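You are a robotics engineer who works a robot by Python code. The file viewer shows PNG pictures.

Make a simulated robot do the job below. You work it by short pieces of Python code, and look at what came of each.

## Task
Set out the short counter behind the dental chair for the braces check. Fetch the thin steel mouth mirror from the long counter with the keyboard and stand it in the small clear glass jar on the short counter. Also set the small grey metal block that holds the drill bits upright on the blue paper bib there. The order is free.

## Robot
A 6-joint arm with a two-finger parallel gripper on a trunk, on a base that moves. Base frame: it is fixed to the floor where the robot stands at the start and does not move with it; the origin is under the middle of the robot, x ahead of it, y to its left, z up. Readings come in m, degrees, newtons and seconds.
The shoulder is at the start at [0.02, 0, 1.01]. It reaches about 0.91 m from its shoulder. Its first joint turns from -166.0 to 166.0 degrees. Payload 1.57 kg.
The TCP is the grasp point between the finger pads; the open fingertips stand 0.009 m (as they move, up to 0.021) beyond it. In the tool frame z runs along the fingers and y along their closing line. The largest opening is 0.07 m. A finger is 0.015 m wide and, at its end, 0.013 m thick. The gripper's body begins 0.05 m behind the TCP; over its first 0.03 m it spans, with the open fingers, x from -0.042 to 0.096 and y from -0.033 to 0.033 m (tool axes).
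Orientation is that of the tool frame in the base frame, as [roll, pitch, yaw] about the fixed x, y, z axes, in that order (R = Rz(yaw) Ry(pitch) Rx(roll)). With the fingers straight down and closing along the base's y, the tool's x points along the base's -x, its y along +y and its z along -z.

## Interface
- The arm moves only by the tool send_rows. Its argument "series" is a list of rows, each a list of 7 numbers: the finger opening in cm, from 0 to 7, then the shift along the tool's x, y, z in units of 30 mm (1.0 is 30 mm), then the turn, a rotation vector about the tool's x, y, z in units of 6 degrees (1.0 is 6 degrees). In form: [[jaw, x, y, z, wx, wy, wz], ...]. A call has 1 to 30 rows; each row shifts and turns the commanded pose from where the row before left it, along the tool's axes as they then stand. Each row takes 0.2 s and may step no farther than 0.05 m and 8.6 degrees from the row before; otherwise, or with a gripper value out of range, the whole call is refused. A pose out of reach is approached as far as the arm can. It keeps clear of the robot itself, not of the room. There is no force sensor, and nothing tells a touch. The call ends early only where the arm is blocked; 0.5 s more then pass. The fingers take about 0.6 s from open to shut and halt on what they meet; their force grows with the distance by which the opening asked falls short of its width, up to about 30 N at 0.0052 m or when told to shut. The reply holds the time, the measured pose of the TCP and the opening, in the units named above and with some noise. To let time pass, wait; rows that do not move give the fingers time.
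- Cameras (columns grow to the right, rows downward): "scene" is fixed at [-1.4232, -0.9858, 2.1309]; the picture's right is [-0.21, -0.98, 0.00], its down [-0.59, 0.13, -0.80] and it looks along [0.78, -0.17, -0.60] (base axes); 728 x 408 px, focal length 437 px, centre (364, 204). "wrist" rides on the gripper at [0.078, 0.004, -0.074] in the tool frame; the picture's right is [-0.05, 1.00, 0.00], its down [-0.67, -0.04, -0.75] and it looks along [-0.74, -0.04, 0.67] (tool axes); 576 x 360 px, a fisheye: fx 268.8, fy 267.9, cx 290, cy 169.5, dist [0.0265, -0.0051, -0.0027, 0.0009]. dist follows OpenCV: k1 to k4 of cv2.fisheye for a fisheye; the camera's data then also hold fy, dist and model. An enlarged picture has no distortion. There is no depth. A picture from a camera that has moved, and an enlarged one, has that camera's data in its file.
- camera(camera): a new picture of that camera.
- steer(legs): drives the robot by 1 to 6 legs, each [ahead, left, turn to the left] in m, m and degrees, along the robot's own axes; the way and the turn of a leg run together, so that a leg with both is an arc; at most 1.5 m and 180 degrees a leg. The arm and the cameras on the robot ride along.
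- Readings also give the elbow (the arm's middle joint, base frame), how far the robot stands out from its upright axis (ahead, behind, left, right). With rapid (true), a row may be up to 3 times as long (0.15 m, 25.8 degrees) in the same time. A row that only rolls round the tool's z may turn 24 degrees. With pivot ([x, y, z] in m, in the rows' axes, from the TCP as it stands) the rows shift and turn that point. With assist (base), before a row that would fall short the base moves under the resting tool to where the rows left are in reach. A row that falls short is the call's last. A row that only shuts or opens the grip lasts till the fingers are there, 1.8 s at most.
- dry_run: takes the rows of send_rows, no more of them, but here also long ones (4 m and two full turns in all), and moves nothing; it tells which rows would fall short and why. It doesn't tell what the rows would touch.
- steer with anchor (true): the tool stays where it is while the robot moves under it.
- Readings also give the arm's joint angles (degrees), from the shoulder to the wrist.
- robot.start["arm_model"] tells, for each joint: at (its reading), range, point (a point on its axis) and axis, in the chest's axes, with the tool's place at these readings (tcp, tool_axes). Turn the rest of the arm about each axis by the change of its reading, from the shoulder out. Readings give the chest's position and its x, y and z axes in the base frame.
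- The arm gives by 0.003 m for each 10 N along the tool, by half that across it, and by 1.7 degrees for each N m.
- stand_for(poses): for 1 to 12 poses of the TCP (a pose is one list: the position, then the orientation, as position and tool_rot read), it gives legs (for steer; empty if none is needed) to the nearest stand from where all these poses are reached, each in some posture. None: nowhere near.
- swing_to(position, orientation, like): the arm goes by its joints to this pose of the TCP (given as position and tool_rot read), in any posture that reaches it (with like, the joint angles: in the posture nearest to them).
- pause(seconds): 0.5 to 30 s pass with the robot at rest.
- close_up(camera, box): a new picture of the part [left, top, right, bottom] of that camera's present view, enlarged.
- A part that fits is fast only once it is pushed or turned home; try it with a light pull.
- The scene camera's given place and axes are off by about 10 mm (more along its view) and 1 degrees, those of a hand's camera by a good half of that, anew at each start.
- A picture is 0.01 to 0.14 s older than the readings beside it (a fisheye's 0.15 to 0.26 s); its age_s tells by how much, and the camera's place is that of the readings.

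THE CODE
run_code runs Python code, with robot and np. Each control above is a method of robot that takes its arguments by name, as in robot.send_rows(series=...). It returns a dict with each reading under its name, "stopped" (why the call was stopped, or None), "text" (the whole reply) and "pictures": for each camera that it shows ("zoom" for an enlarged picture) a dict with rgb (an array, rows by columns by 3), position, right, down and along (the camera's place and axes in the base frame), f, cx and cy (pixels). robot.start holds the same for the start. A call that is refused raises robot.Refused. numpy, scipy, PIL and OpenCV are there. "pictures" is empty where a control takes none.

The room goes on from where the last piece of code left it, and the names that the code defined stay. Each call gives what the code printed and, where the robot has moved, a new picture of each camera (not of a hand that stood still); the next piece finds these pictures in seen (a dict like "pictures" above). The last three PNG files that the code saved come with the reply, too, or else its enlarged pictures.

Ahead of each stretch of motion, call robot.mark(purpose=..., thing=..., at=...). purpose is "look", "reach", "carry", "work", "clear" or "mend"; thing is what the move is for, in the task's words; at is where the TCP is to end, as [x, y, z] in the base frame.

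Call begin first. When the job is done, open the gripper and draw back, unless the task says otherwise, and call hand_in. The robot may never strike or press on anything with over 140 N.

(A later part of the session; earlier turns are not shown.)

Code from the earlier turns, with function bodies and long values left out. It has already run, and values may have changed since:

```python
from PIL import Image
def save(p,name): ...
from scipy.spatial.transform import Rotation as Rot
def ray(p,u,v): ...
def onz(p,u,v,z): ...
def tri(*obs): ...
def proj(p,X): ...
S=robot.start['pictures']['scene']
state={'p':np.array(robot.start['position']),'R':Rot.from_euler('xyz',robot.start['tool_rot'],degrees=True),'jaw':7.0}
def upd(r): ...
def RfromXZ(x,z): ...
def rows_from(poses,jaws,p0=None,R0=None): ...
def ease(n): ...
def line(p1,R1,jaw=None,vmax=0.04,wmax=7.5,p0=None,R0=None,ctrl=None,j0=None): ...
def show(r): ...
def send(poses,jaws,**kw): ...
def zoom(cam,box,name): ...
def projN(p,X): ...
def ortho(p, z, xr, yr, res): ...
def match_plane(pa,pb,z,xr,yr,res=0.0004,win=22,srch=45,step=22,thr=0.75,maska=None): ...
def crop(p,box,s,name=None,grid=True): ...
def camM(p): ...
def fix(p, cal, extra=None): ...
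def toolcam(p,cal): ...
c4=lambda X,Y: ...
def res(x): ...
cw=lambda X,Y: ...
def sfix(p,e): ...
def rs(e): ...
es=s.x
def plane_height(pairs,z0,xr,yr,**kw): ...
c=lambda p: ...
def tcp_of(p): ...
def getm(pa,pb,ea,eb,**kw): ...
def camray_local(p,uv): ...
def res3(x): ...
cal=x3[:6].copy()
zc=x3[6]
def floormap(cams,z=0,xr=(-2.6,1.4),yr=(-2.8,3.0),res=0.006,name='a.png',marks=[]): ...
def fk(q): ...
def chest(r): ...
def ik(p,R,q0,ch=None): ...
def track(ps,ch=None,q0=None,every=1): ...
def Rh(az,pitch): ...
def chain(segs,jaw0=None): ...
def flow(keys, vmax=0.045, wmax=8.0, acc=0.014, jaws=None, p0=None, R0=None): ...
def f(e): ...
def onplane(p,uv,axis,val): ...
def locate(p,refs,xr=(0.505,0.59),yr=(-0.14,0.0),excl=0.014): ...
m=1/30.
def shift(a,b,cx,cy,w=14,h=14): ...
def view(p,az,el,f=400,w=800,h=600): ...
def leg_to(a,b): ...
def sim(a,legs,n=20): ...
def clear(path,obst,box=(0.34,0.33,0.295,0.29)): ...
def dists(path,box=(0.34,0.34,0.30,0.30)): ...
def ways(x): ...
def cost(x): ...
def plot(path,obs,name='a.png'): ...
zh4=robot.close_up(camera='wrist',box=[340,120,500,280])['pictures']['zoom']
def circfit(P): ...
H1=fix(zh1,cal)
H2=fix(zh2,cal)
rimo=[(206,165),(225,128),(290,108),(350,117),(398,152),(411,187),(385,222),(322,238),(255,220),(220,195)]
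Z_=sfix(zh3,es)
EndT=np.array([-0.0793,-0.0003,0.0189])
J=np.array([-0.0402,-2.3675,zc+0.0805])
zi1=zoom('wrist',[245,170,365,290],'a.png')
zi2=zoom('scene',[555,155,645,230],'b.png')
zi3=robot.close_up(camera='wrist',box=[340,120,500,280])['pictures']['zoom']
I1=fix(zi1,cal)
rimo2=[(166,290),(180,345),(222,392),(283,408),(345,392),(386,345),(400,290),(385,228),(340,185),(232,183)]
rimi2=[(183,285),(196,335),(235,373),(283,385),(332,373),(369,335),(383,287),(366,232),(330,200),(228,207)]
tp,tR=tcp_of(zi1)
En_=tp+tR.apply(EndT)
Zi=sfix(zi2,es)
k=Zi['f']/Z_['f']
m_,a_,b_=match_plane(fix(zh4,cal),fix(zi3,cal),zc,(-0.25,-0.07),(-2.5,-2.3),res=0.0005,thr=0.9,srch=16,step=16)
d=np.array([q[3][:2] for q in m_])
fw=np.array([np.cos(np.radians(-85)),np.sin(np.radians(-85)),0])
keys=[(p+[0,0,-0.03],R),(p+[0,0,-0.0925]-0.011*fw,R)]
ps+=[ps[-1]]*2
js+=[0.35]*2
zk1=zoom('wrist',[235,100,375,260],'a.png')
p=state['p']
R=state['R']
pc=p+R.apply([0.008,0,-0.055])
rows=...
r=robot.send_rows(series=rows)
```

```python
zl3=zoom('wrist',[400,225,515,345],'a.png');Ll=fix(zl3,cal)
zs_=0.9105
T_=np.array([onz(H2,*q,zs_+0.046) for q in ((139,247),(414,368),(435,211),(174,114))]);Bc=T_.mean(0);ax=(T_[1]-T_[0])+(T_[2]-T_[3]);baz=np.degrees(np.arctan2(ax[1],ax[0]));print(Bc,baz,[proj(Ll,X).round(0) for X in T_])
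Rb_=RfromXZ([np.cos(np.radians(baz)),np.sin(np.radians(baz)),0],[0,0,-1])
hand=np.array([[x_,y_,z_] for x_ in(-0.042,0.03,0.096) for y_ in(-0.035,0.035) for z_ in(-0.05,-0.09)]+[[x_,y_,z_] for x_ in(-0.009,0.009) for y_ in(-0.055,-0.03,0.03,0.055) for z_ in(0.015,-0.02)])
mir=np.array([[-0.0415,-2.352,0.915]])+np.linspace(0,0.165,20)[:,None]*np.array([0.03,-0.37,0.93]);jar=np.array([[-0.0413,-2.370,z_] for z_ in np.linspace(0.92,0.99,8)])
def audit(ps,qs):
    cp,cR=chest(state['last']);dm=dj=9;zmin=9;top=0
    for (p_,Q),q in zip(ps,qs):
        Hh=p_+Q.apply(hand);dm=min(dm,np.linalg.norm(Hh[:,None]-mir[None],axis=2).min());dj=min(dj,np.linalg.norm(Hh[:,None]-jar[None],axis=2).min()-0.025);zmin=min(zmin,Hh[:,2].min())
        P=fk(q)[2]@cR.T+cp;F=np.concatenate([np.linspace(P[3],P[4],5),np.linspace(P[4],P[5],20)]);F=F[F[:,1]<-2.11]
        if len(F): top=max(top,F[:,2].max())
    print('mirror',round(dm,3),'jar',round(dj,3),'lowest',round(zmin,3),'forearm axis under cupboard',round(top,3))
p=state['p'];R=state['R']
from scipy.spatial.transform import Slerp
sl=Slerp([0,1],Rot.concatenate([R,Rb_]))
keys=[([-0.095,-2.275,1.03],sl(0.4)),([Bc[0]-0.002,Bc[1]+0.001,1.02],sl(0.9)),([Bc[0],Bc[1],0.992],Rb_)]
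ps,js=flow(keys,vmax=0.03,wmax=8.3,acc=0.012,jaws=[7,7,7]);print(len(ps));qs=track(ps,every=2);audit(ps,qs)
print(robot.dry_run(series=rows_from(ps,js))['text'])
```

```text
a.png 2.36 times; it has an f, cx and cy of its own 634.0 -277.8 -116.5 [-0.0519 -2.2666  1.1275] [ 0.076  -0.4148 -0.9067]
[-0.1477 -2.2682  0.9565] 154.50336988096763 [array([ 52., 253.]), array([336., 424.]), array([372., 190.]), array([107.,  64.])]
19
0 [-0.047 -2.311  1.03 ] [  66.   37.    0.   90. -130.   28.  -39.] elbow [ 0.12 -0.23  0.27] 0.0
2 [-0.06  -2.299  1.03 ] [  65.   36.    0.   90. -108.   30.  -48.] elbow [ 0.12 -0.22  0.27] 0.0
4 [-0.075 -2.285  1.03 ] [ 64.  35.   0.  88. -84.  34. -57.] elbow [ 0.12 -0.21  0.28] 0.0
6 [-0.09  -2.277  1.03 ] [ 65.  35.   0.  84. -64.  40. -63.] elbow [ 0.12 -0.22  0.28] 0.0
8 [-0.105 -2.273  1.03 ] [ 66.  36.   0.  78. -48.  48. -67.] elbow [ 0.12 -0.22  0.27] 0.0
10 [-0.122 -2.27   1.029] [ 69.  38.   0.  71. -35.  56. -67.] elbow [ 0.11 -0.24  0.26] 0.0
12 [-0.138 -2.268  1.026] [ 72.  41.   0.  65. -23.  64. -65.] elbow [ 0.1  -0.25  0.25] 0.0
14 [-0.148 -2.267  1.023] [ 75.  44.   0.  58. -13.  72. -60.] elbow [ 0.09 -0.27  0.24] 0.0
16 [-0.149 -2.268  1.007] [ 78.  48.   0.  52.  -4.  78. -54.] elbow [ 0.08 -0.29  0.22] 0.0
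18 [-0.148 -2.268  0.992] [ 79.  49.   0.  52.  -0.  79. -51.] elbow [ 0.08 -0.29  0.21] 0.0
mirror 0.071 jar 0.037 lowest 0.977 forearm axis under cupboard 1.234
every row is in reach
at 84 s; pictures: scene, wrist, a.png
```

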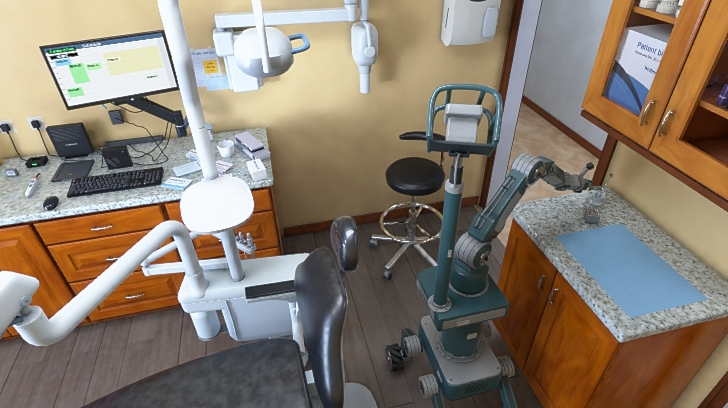

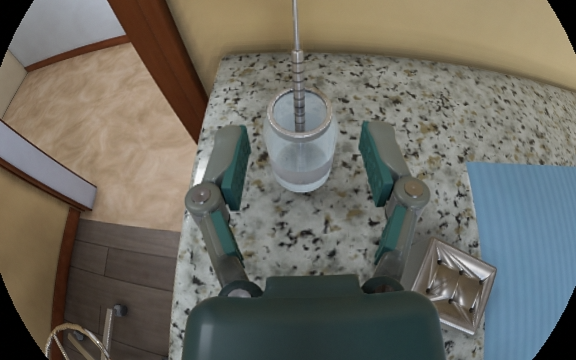

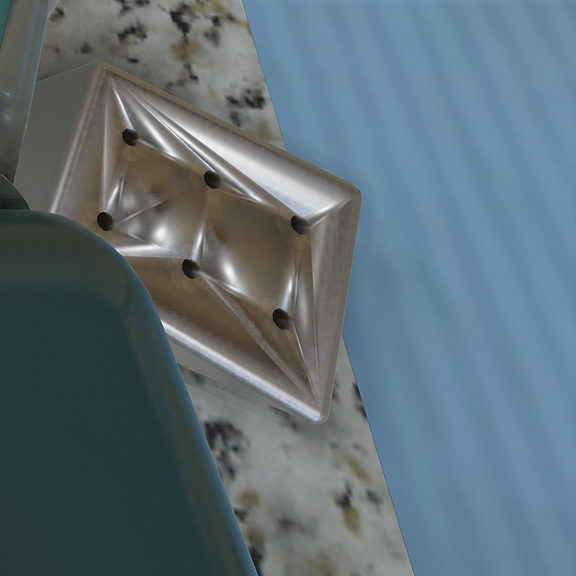

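```python
robot.mark(purpose='reach',thing='grey metal drill-bit block',at=[float(Bc[0]),float(Bc[1]),0.937])
ps+=[ps[-1]]*2;js+=[7,7]
r=send(ps,js);show(r)
zm1=zoom('wrist',[215,10,395,190],'a.png')
zm2=zoom('scene',[520,120,660,250],'b.png')
```

```text
time: 88.4
position: [-0.1466, -2.2689, 0.9924]
tool_rot: [-180.0, -0.1, 154.4]
opening: 0.07
joint angles: [78.5, 49.4, 0.0, 51.5, 0.0, 79.1, -50.6]
elbow: [-0.2319, -1.9175, 1.2175]
joints allow a turn about the tool's z of: [220.0, -120.0]
robot x, y, heading: [-0.3233, -1.6287, 1.9]
stands out: [0.363, 0.375, 0.329, 0.696]
chest position: [-0.322, -1.6289, 1.0087]
chest axes: [[0.9993, 0.0379, -0.0005], [-0.0379, 0.9993, 0.002], [0.0005, -0.002, 1.0]]
a.png 2.71 times; it has an f, cx and cy of its own 728.7 235.8 517.1 [-0.2153 -2.2315  1.0658] [ 0.6529 -0.3573 -0.6679]
b.png 3.14 times; it has an f, cx and cy of its own 1372.9 -345.3 263.6 [-1.4232 -0.9858  2.1309] [ 0.7799 -0.1712 -0.602 ]
at 88 s; pictures: scene, wrist, a.png, b.png
```

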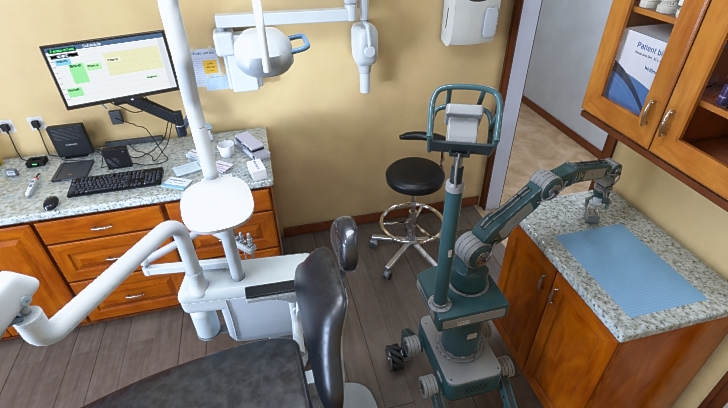

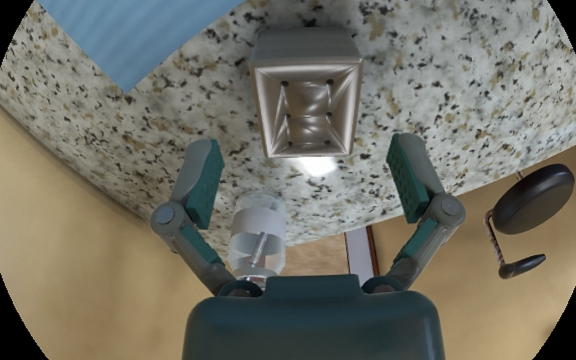

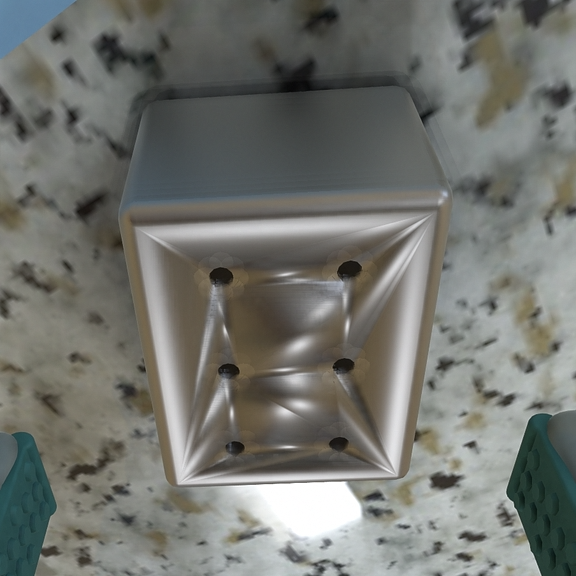

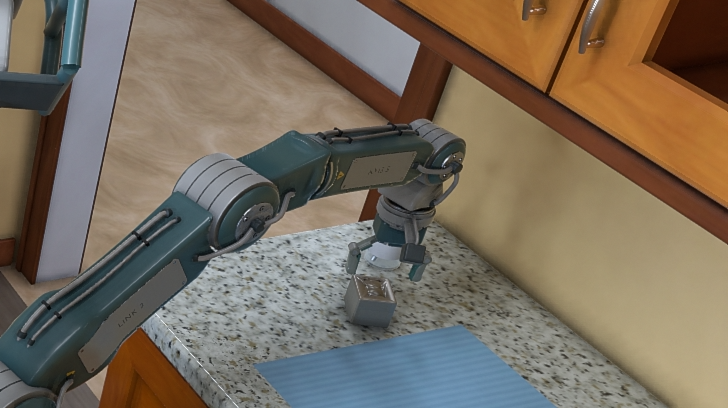

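```python
M1=fix(zm1,cal);tp,tR=tcp_of(zm1)
holes=[((221,277),(H2,376,230)),((349,270),(H2,368,294)),((235,448),(H2,212,165)),((339,444),(H2,198,226))]
HX=[tri((M1,*a_),b_) for a_,b_ in holes];print(HX)
zt=np.mean([h_[0][2] for h_ in HX]);Cn=np.array([onz(M1,*q,zt) for q in ((119,212),(453,196),(408,480),(166,486))]);Cl=tR.inv().apply(Cn-tp);print(zt,Cl,Cl.mean(0))
c0=Cl.mean(0);e_=(Cl[0]-Cl[3])+(Cl[1]-Cl[2]);yaw=np.degrees(np.arctan2(e_[1],e_[0]));print('yaw',yaw)
dz=c0[2]+0.021;print(dz,tp[2]-dz)
fr=[(0.15,0.4),(0.3,0.4),(0.3,0.2),(0.18,0),(0.07,0)]
rows=[[7,c0[0]*b/0.03,c0[1]*b/0.03,dz*a/0.03,0,0,yaw*b/6] for a,b in fr]+[[3.5,0,0,0,0,0,0],[3.5,0,0,0,0,0,0]]
r=robot.send_rows(series=rows);upd(r);state['jaw']=3.5;show(r);grip=dict(state)
zn1=zoom('wrist',[190,60,420,290],'a.png')
```

```text
[(array([-0.1656, -2.2681,  0.96  ]), [0.0001, 0.0001]), (array([-0.1576, -2.2504,  0.9599]), [0.0004, 0.0004]), (array([-0.1335, -2.2834,  0.9598]), [0.0002, 0.0002]), (array([-0.1253, -2.2654,  0.9595]), [0.0003, 0.0003])]
0.9597957003459899 [[ 0.0279 -0.0215  0.0319]
 [ 0.0278  0.0254  0.032 ]
 [-0.0282  0.0261  0.0319]
 [-0.0277 -0.0216  0.0318]] [-0.0001  0.0021  0.0319]
yaw -0.3209573089230888
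0.052902307238240825 0.9387930223228029
time: 90.4
position: [-0.1467, -2.2664, 0.9402]
tool_rot: [-179.9, -0.1, 155.0]
opening: 0.0502
joint angles: [78.3, 50.8, 0.0, 57.3, -0.1, 71.8, -51.0]
elbow: [-0.2313, -1.9242, 1.2099]
joints allow a turn about the tool's z of: [220.0, -120.0]
robot x, y, heading: [-0.3233, -1.6287, 1.9]
stands out: [0.363, 0.375, 0.329, 0.691]
chest position: [-0.322, -1.6286, 1.0087]
chest axes: [[0.9993, 0.0379, -0.0004], [-0.0379, 0.9993, 0.0017], [0.0005, -0.0017, 1.0]]
a.png 2.17 times; it has an f, cx and cy of its own 582.0 245.7 272.1 [-0.214  -2.2294  1.0141] [ 0.6548 -0.3495 -0.6701]
at 90 s; pictures: scene, wrist, a.png
```

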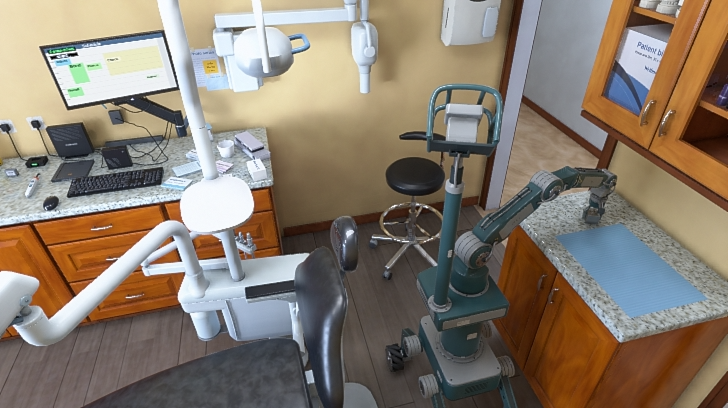

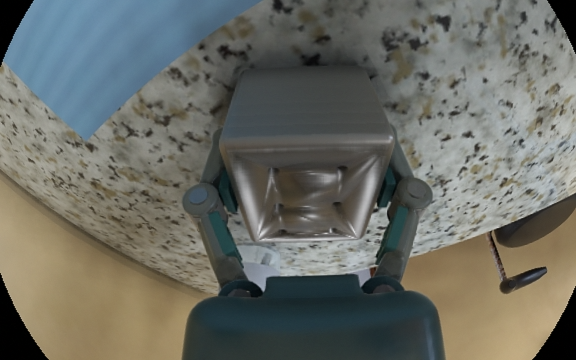

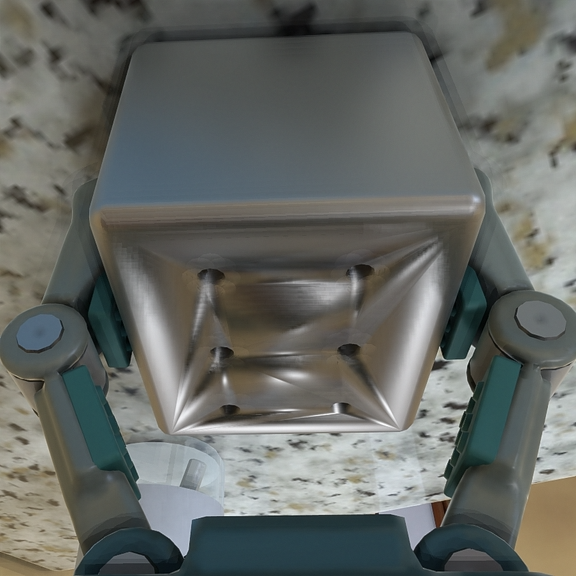

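```python
p=state['p'].copy();R=state['R'];zg=p[2]
Rp=Rot.from_euler('z',27,degrees=True)*R;sl=Slerp([0,1],Rot.concatenate([R,Rp]))
tg=np.array([-0.42,-2.226,zg])
keys=[(p+[-0.006,0.001,0.022],R),([-0.28,-2.246,zg+0.042],sl(0.5)),(tg+[0.008,0,0.024],Rp),(tg+[0,0,0.007],Rp)]
ps,js=flow(keys,vmax=0.03,wmax=6,acc=0.008);ps+=[ps[-1]];js+=[3.5];print(len(ps));qs=track(ps,every=3);audit(ps,qs)
robot.mark(purpose='carry',thing='grey metal drill-bit block',at=[float(a_) for a_ in tg])
r=send(ps,js);show(r)
zo1=zoom('wrist',[190,60,420,290],'a.png')
zo2=zoom('scene',[545,175,715,325],'b.png')
for c_ in ((211,275),(360,271),(230,410),(344,408)): print(c_,shift(zn1,zo1,*c_))
```

```text
16
0 [-0.147 -2.266  0.945] [ 78.  51.   0.  57.  -0.  72. -51.] elbow [ 0.08 -0.3   0.2 ] 0.0
3 [-0.188 -2.26   0.975] [ 82.  46.   0.  60.  -0.  73. -58.] elbow [ 0.06 -0.29  0.22] 0.0
6 [-0.269 -2.248  0.982] [ 89.  42.   0.  67.  -0.  71. -74.] elbow [ 0.02 -0.27  0.25] 0.0
9 [-0.35  -2.234  0.978] [ 97.  40.   0.  72.  -0.  69. -91.] elbow [-0.01 -0.26  0.26] 0.0
12 [-0.415 -2.226  0.96 ] [ 103.   41.    0.   73.   -0.   66. -103.] elbow [-0.04 -0.26  0.25] 0.0
15 [-0.42  -2.226  0.947] [ 103.   41.    0.   74.   -0.   65. -103.] elbow [-0.04 -0.26  0.25] 0.0
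mirror 0.105 jar 0.074 lowest 0.929 forearm axis under cupboard 1.221
time: 94.7
position: [-0.4195, -2.2262, 0.9457]
tool_rot: [-179.8, 0.1, -178.4]
opening: 0.0502
joint angles: [103.1, 41.2, 0.0, 74.0, 0.1, 64.4, -102.6]
elbow: [-0.3544, -1.8868, 1.2561]
joints allow a turn about the tool's z of: [270.0, -70.0]
robot x, y, heading: [-0.3233, -1.6288, 1.9]
stands out: [0.362, 0.375, 0.329, 0.642]
chest position: [-0.3246, -1.6281, 1.0084]
chest axes: [[0.9993, 0.0379, 0.0003], [-0.0379, 0.9993, 0.0018], [-0.0002, -0.0018, 1.0]]
a.png 2.17 times; it has an f, cx and cy of its own 582.0 245.7 272.1 [-0.4974 -2.2239  1.0189] [ 0.7454 -0.0207 -0.6663]
b.png 2.72 times; it has an f, cx and cy of its own 1189.8 -262.1 78.9 [-1.4232 -0.9858  2.1309] [ 0.7799 -0.1712 -0.602 ]
(211, 275) (-5.06, -0.64, 0.77)
(360, 271) (-6.32, 1.13, 0.78)
(230, 410) (2.44, -0.27, 0.61)
(344, 408) (-3.55, -0.45, 0.66)
at 95 s; pictures: scene, wrist, a.png, b.png
```

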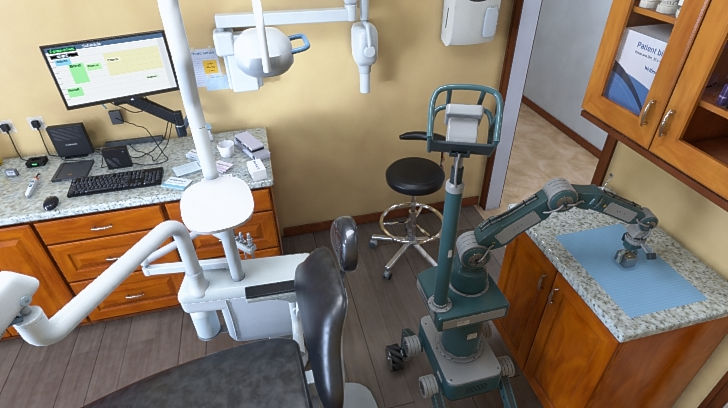

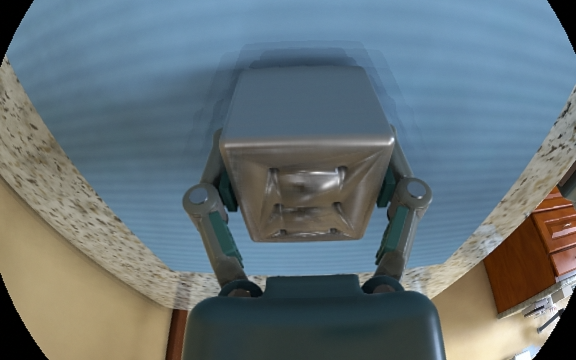

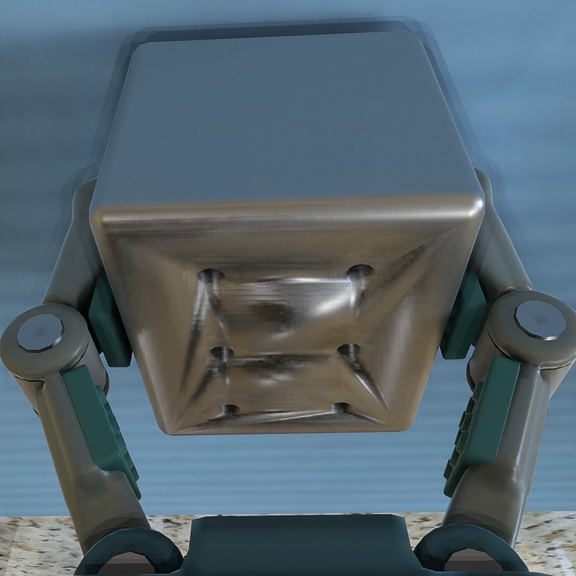

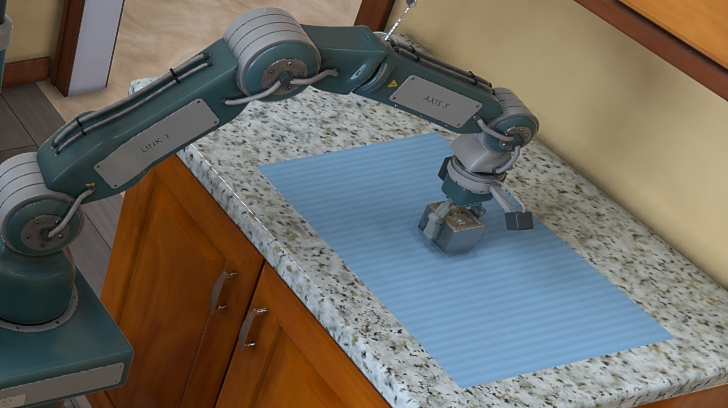

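```python
rows=[[3.5,0,0,3.2*m,0,0,0],[3.5,0,0,2.2*m,0,0,0],[3.5,0,0,1.1*m,0,0,0],[3.5,0,0,0,0,0,0]]
r=robot.send_rows(series=rows);upd(r);print(r['position'],r['tool_rot'],r['opening'],r['pictures'].get('wrist',{}).get('position'))
p=state['p'].copy();R=state['R'];pe=np.array([-0.40,-2.06,1.07])
robot.mark(purpose='clear',thing='grey metal drill-bit block',at=[float(a_) for a_ in pe])
state['jaw']=7
ps,js=flow([(p+[0,0,0.05],R),(p+[0.006,0.05,0.10],R),(pe,R)],vmax=0.035,acc=0.01)
ps=[(p,R)]+ps+[ps[-1]];js=[7]*len(ps);qs=track(ps,every=3);audit(ps,qs)
r=send(ps,js);show(r)
zp1=zoom('scene',[560,165,680,290],'a.png')
zp2=zoom('scene',[565,160,640,225],'b.png')
zp3=zoom('scene',[595,235,660,280],'c.png')
```

```text
[-0.4182, -2.2248, 0.9415] [-179.8, 0.0, -178.4] 0.0502 None
0 [-0.418 -2.225  0.942] [ 103.   41.    0.   74.    0.   64. -102.] elbow [-0.04 -0.26  0.25] 0.0
3 [-0.418 -2.225  0.986] [ 103.   39.    0.   71.    0.   69. -102.] elbow [-0.04 -0.25  0.26] 0.0
6 [-0.41  -2.159  1.048] [ 103.   25.    0.   83.    0.   71. -103.] elbow [-0.02 -0.18  0.31] 0.0
9 [-0.402 -2.077  1.069] [ 104.   12.    0.  100.    0.   68. -104.] elbow [-0.01 -0.11  0.35] 0.0
12 [-0.4  -2.06  1.07] [ 105.    9.    0.  103.    0.   68. -104.] elbow [-0.01 -0.09  0.35] 0.0
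mirror 0.354 jar 0.327 lowest 0.926 forearm axis under cupboard 1.256
time: 98.9
position: [-0.4013, -2.0593, 1.0685]
tool_rot: [-179.8, 0.0, -178.4]
opening: 0.0695
joint angles: [104.9, 9.3, 0.0, 102.9, 0.0, 67.6, -104.3]
elbow: [-0.3257, -1.72, 1.3613]
joints allow a turn about the tool's z of: [270.0, -60.0]
robot x, y, heading: [-0.3233, -1.6288, 1.9]
stands out: [0.361, 0.376, 0.33, 0.481]
chest position: [-0.324, -1.6277, 1.0086]
chest axes: [[0.9993, 0.0379, 0.0001], [-0.0379, 0.9993, 0.0006], [-0.0001, -0.0006, 1.0]]
a.png 3.26 times; it has an f, cx and cy of its own 1427.8 -460.1 127.3 [-1.4232 -0.9858  2.1309] [ 0.7799 -0.1712 -0.602 ]
b.png 6.28 times; it has an f, cx and cy of its own 2745.8 -1133.0 276.2 [-1.4232 -0.9858  2.1309] [ 0.7799 -0.1712 -0.602 ]
c.png 9.07 times; it has an f, cx and cy of its own 3966.1 -2025.1 -281.1 [-1.4232 -0.9858  2.1309] [ 0.7799 -0.1712 -0.602 ]
at 99 s; pictures: scene, wrist, a.png, b.png, c.png
```

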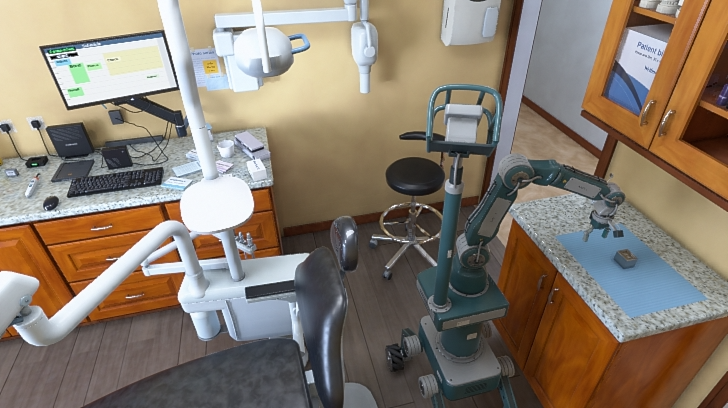

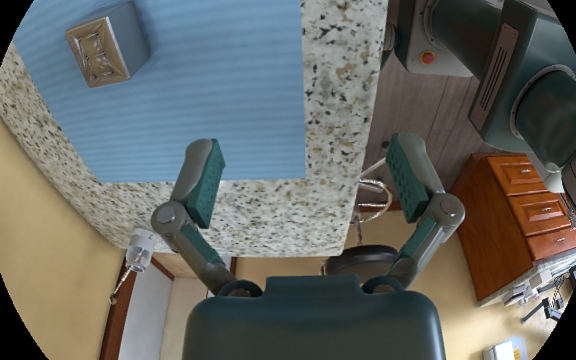

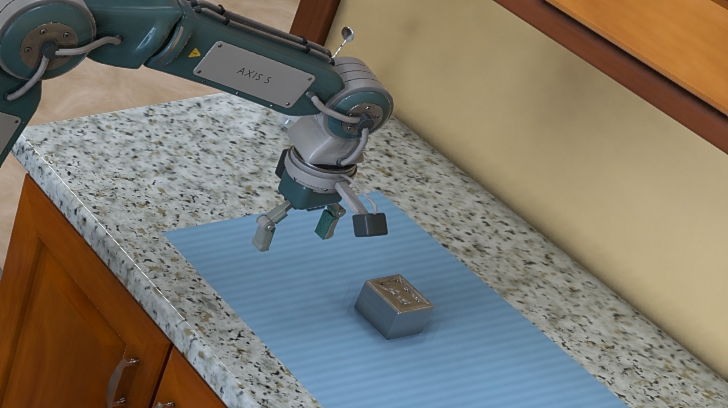

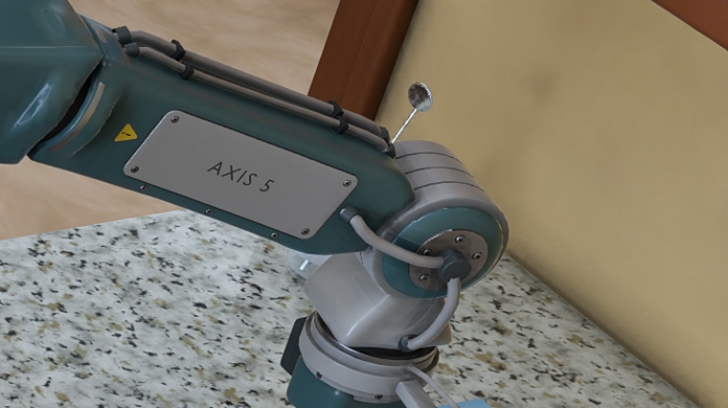

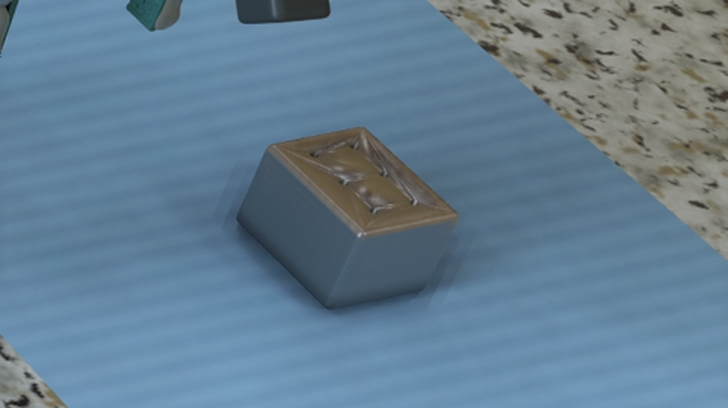

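```python
zq1=zoom('wrist',[100,220,170,312],'a.png')
Image.fromarray(zq1['rgb'][::-1,::-1]).save('a.png')
Sn=robot.camera(camera='scene')['pictures']['scene']
Image.fromarray(np.vstack([S['rgb'],Sn['rgb']])).save('b.png')
print(proj(fix(zq1,cal),[-0.0413,-2.370,0.991]))
```

```text
a.png 4.20 times; it has an f, cx and cy of its own 1129.3 1095.0 -230.1 [-0.4787 -2.056   1.1428] [ 0.7443 -0.0199 -0.6675]
[308.6967 254.6352]
at 99 s; pictures: a.png, b.png
```

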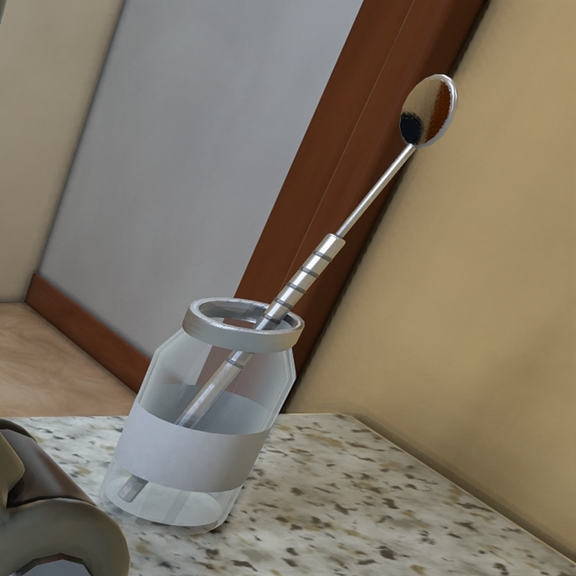

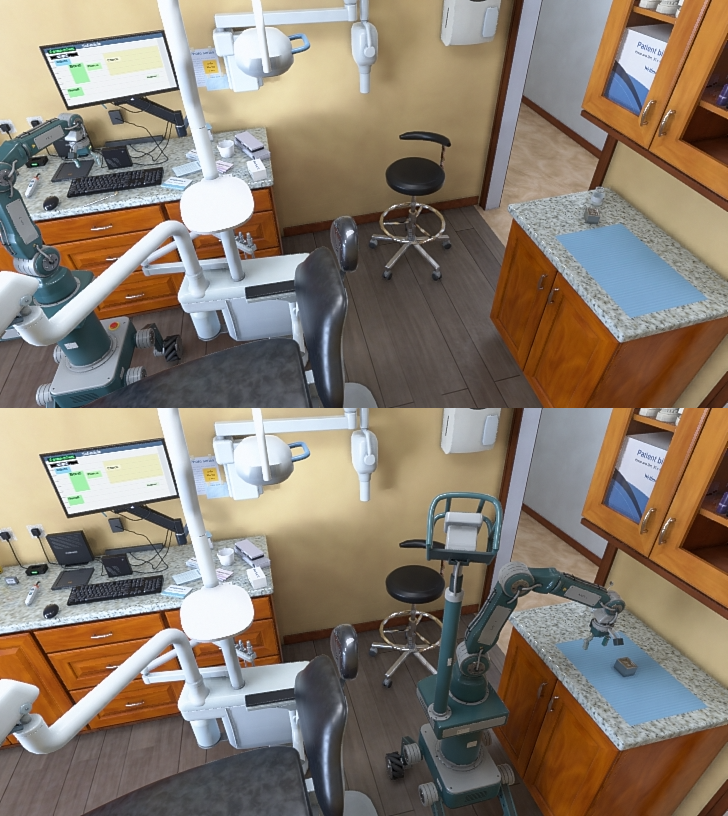

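Request:
hand_in()

```text
Handed in.
```

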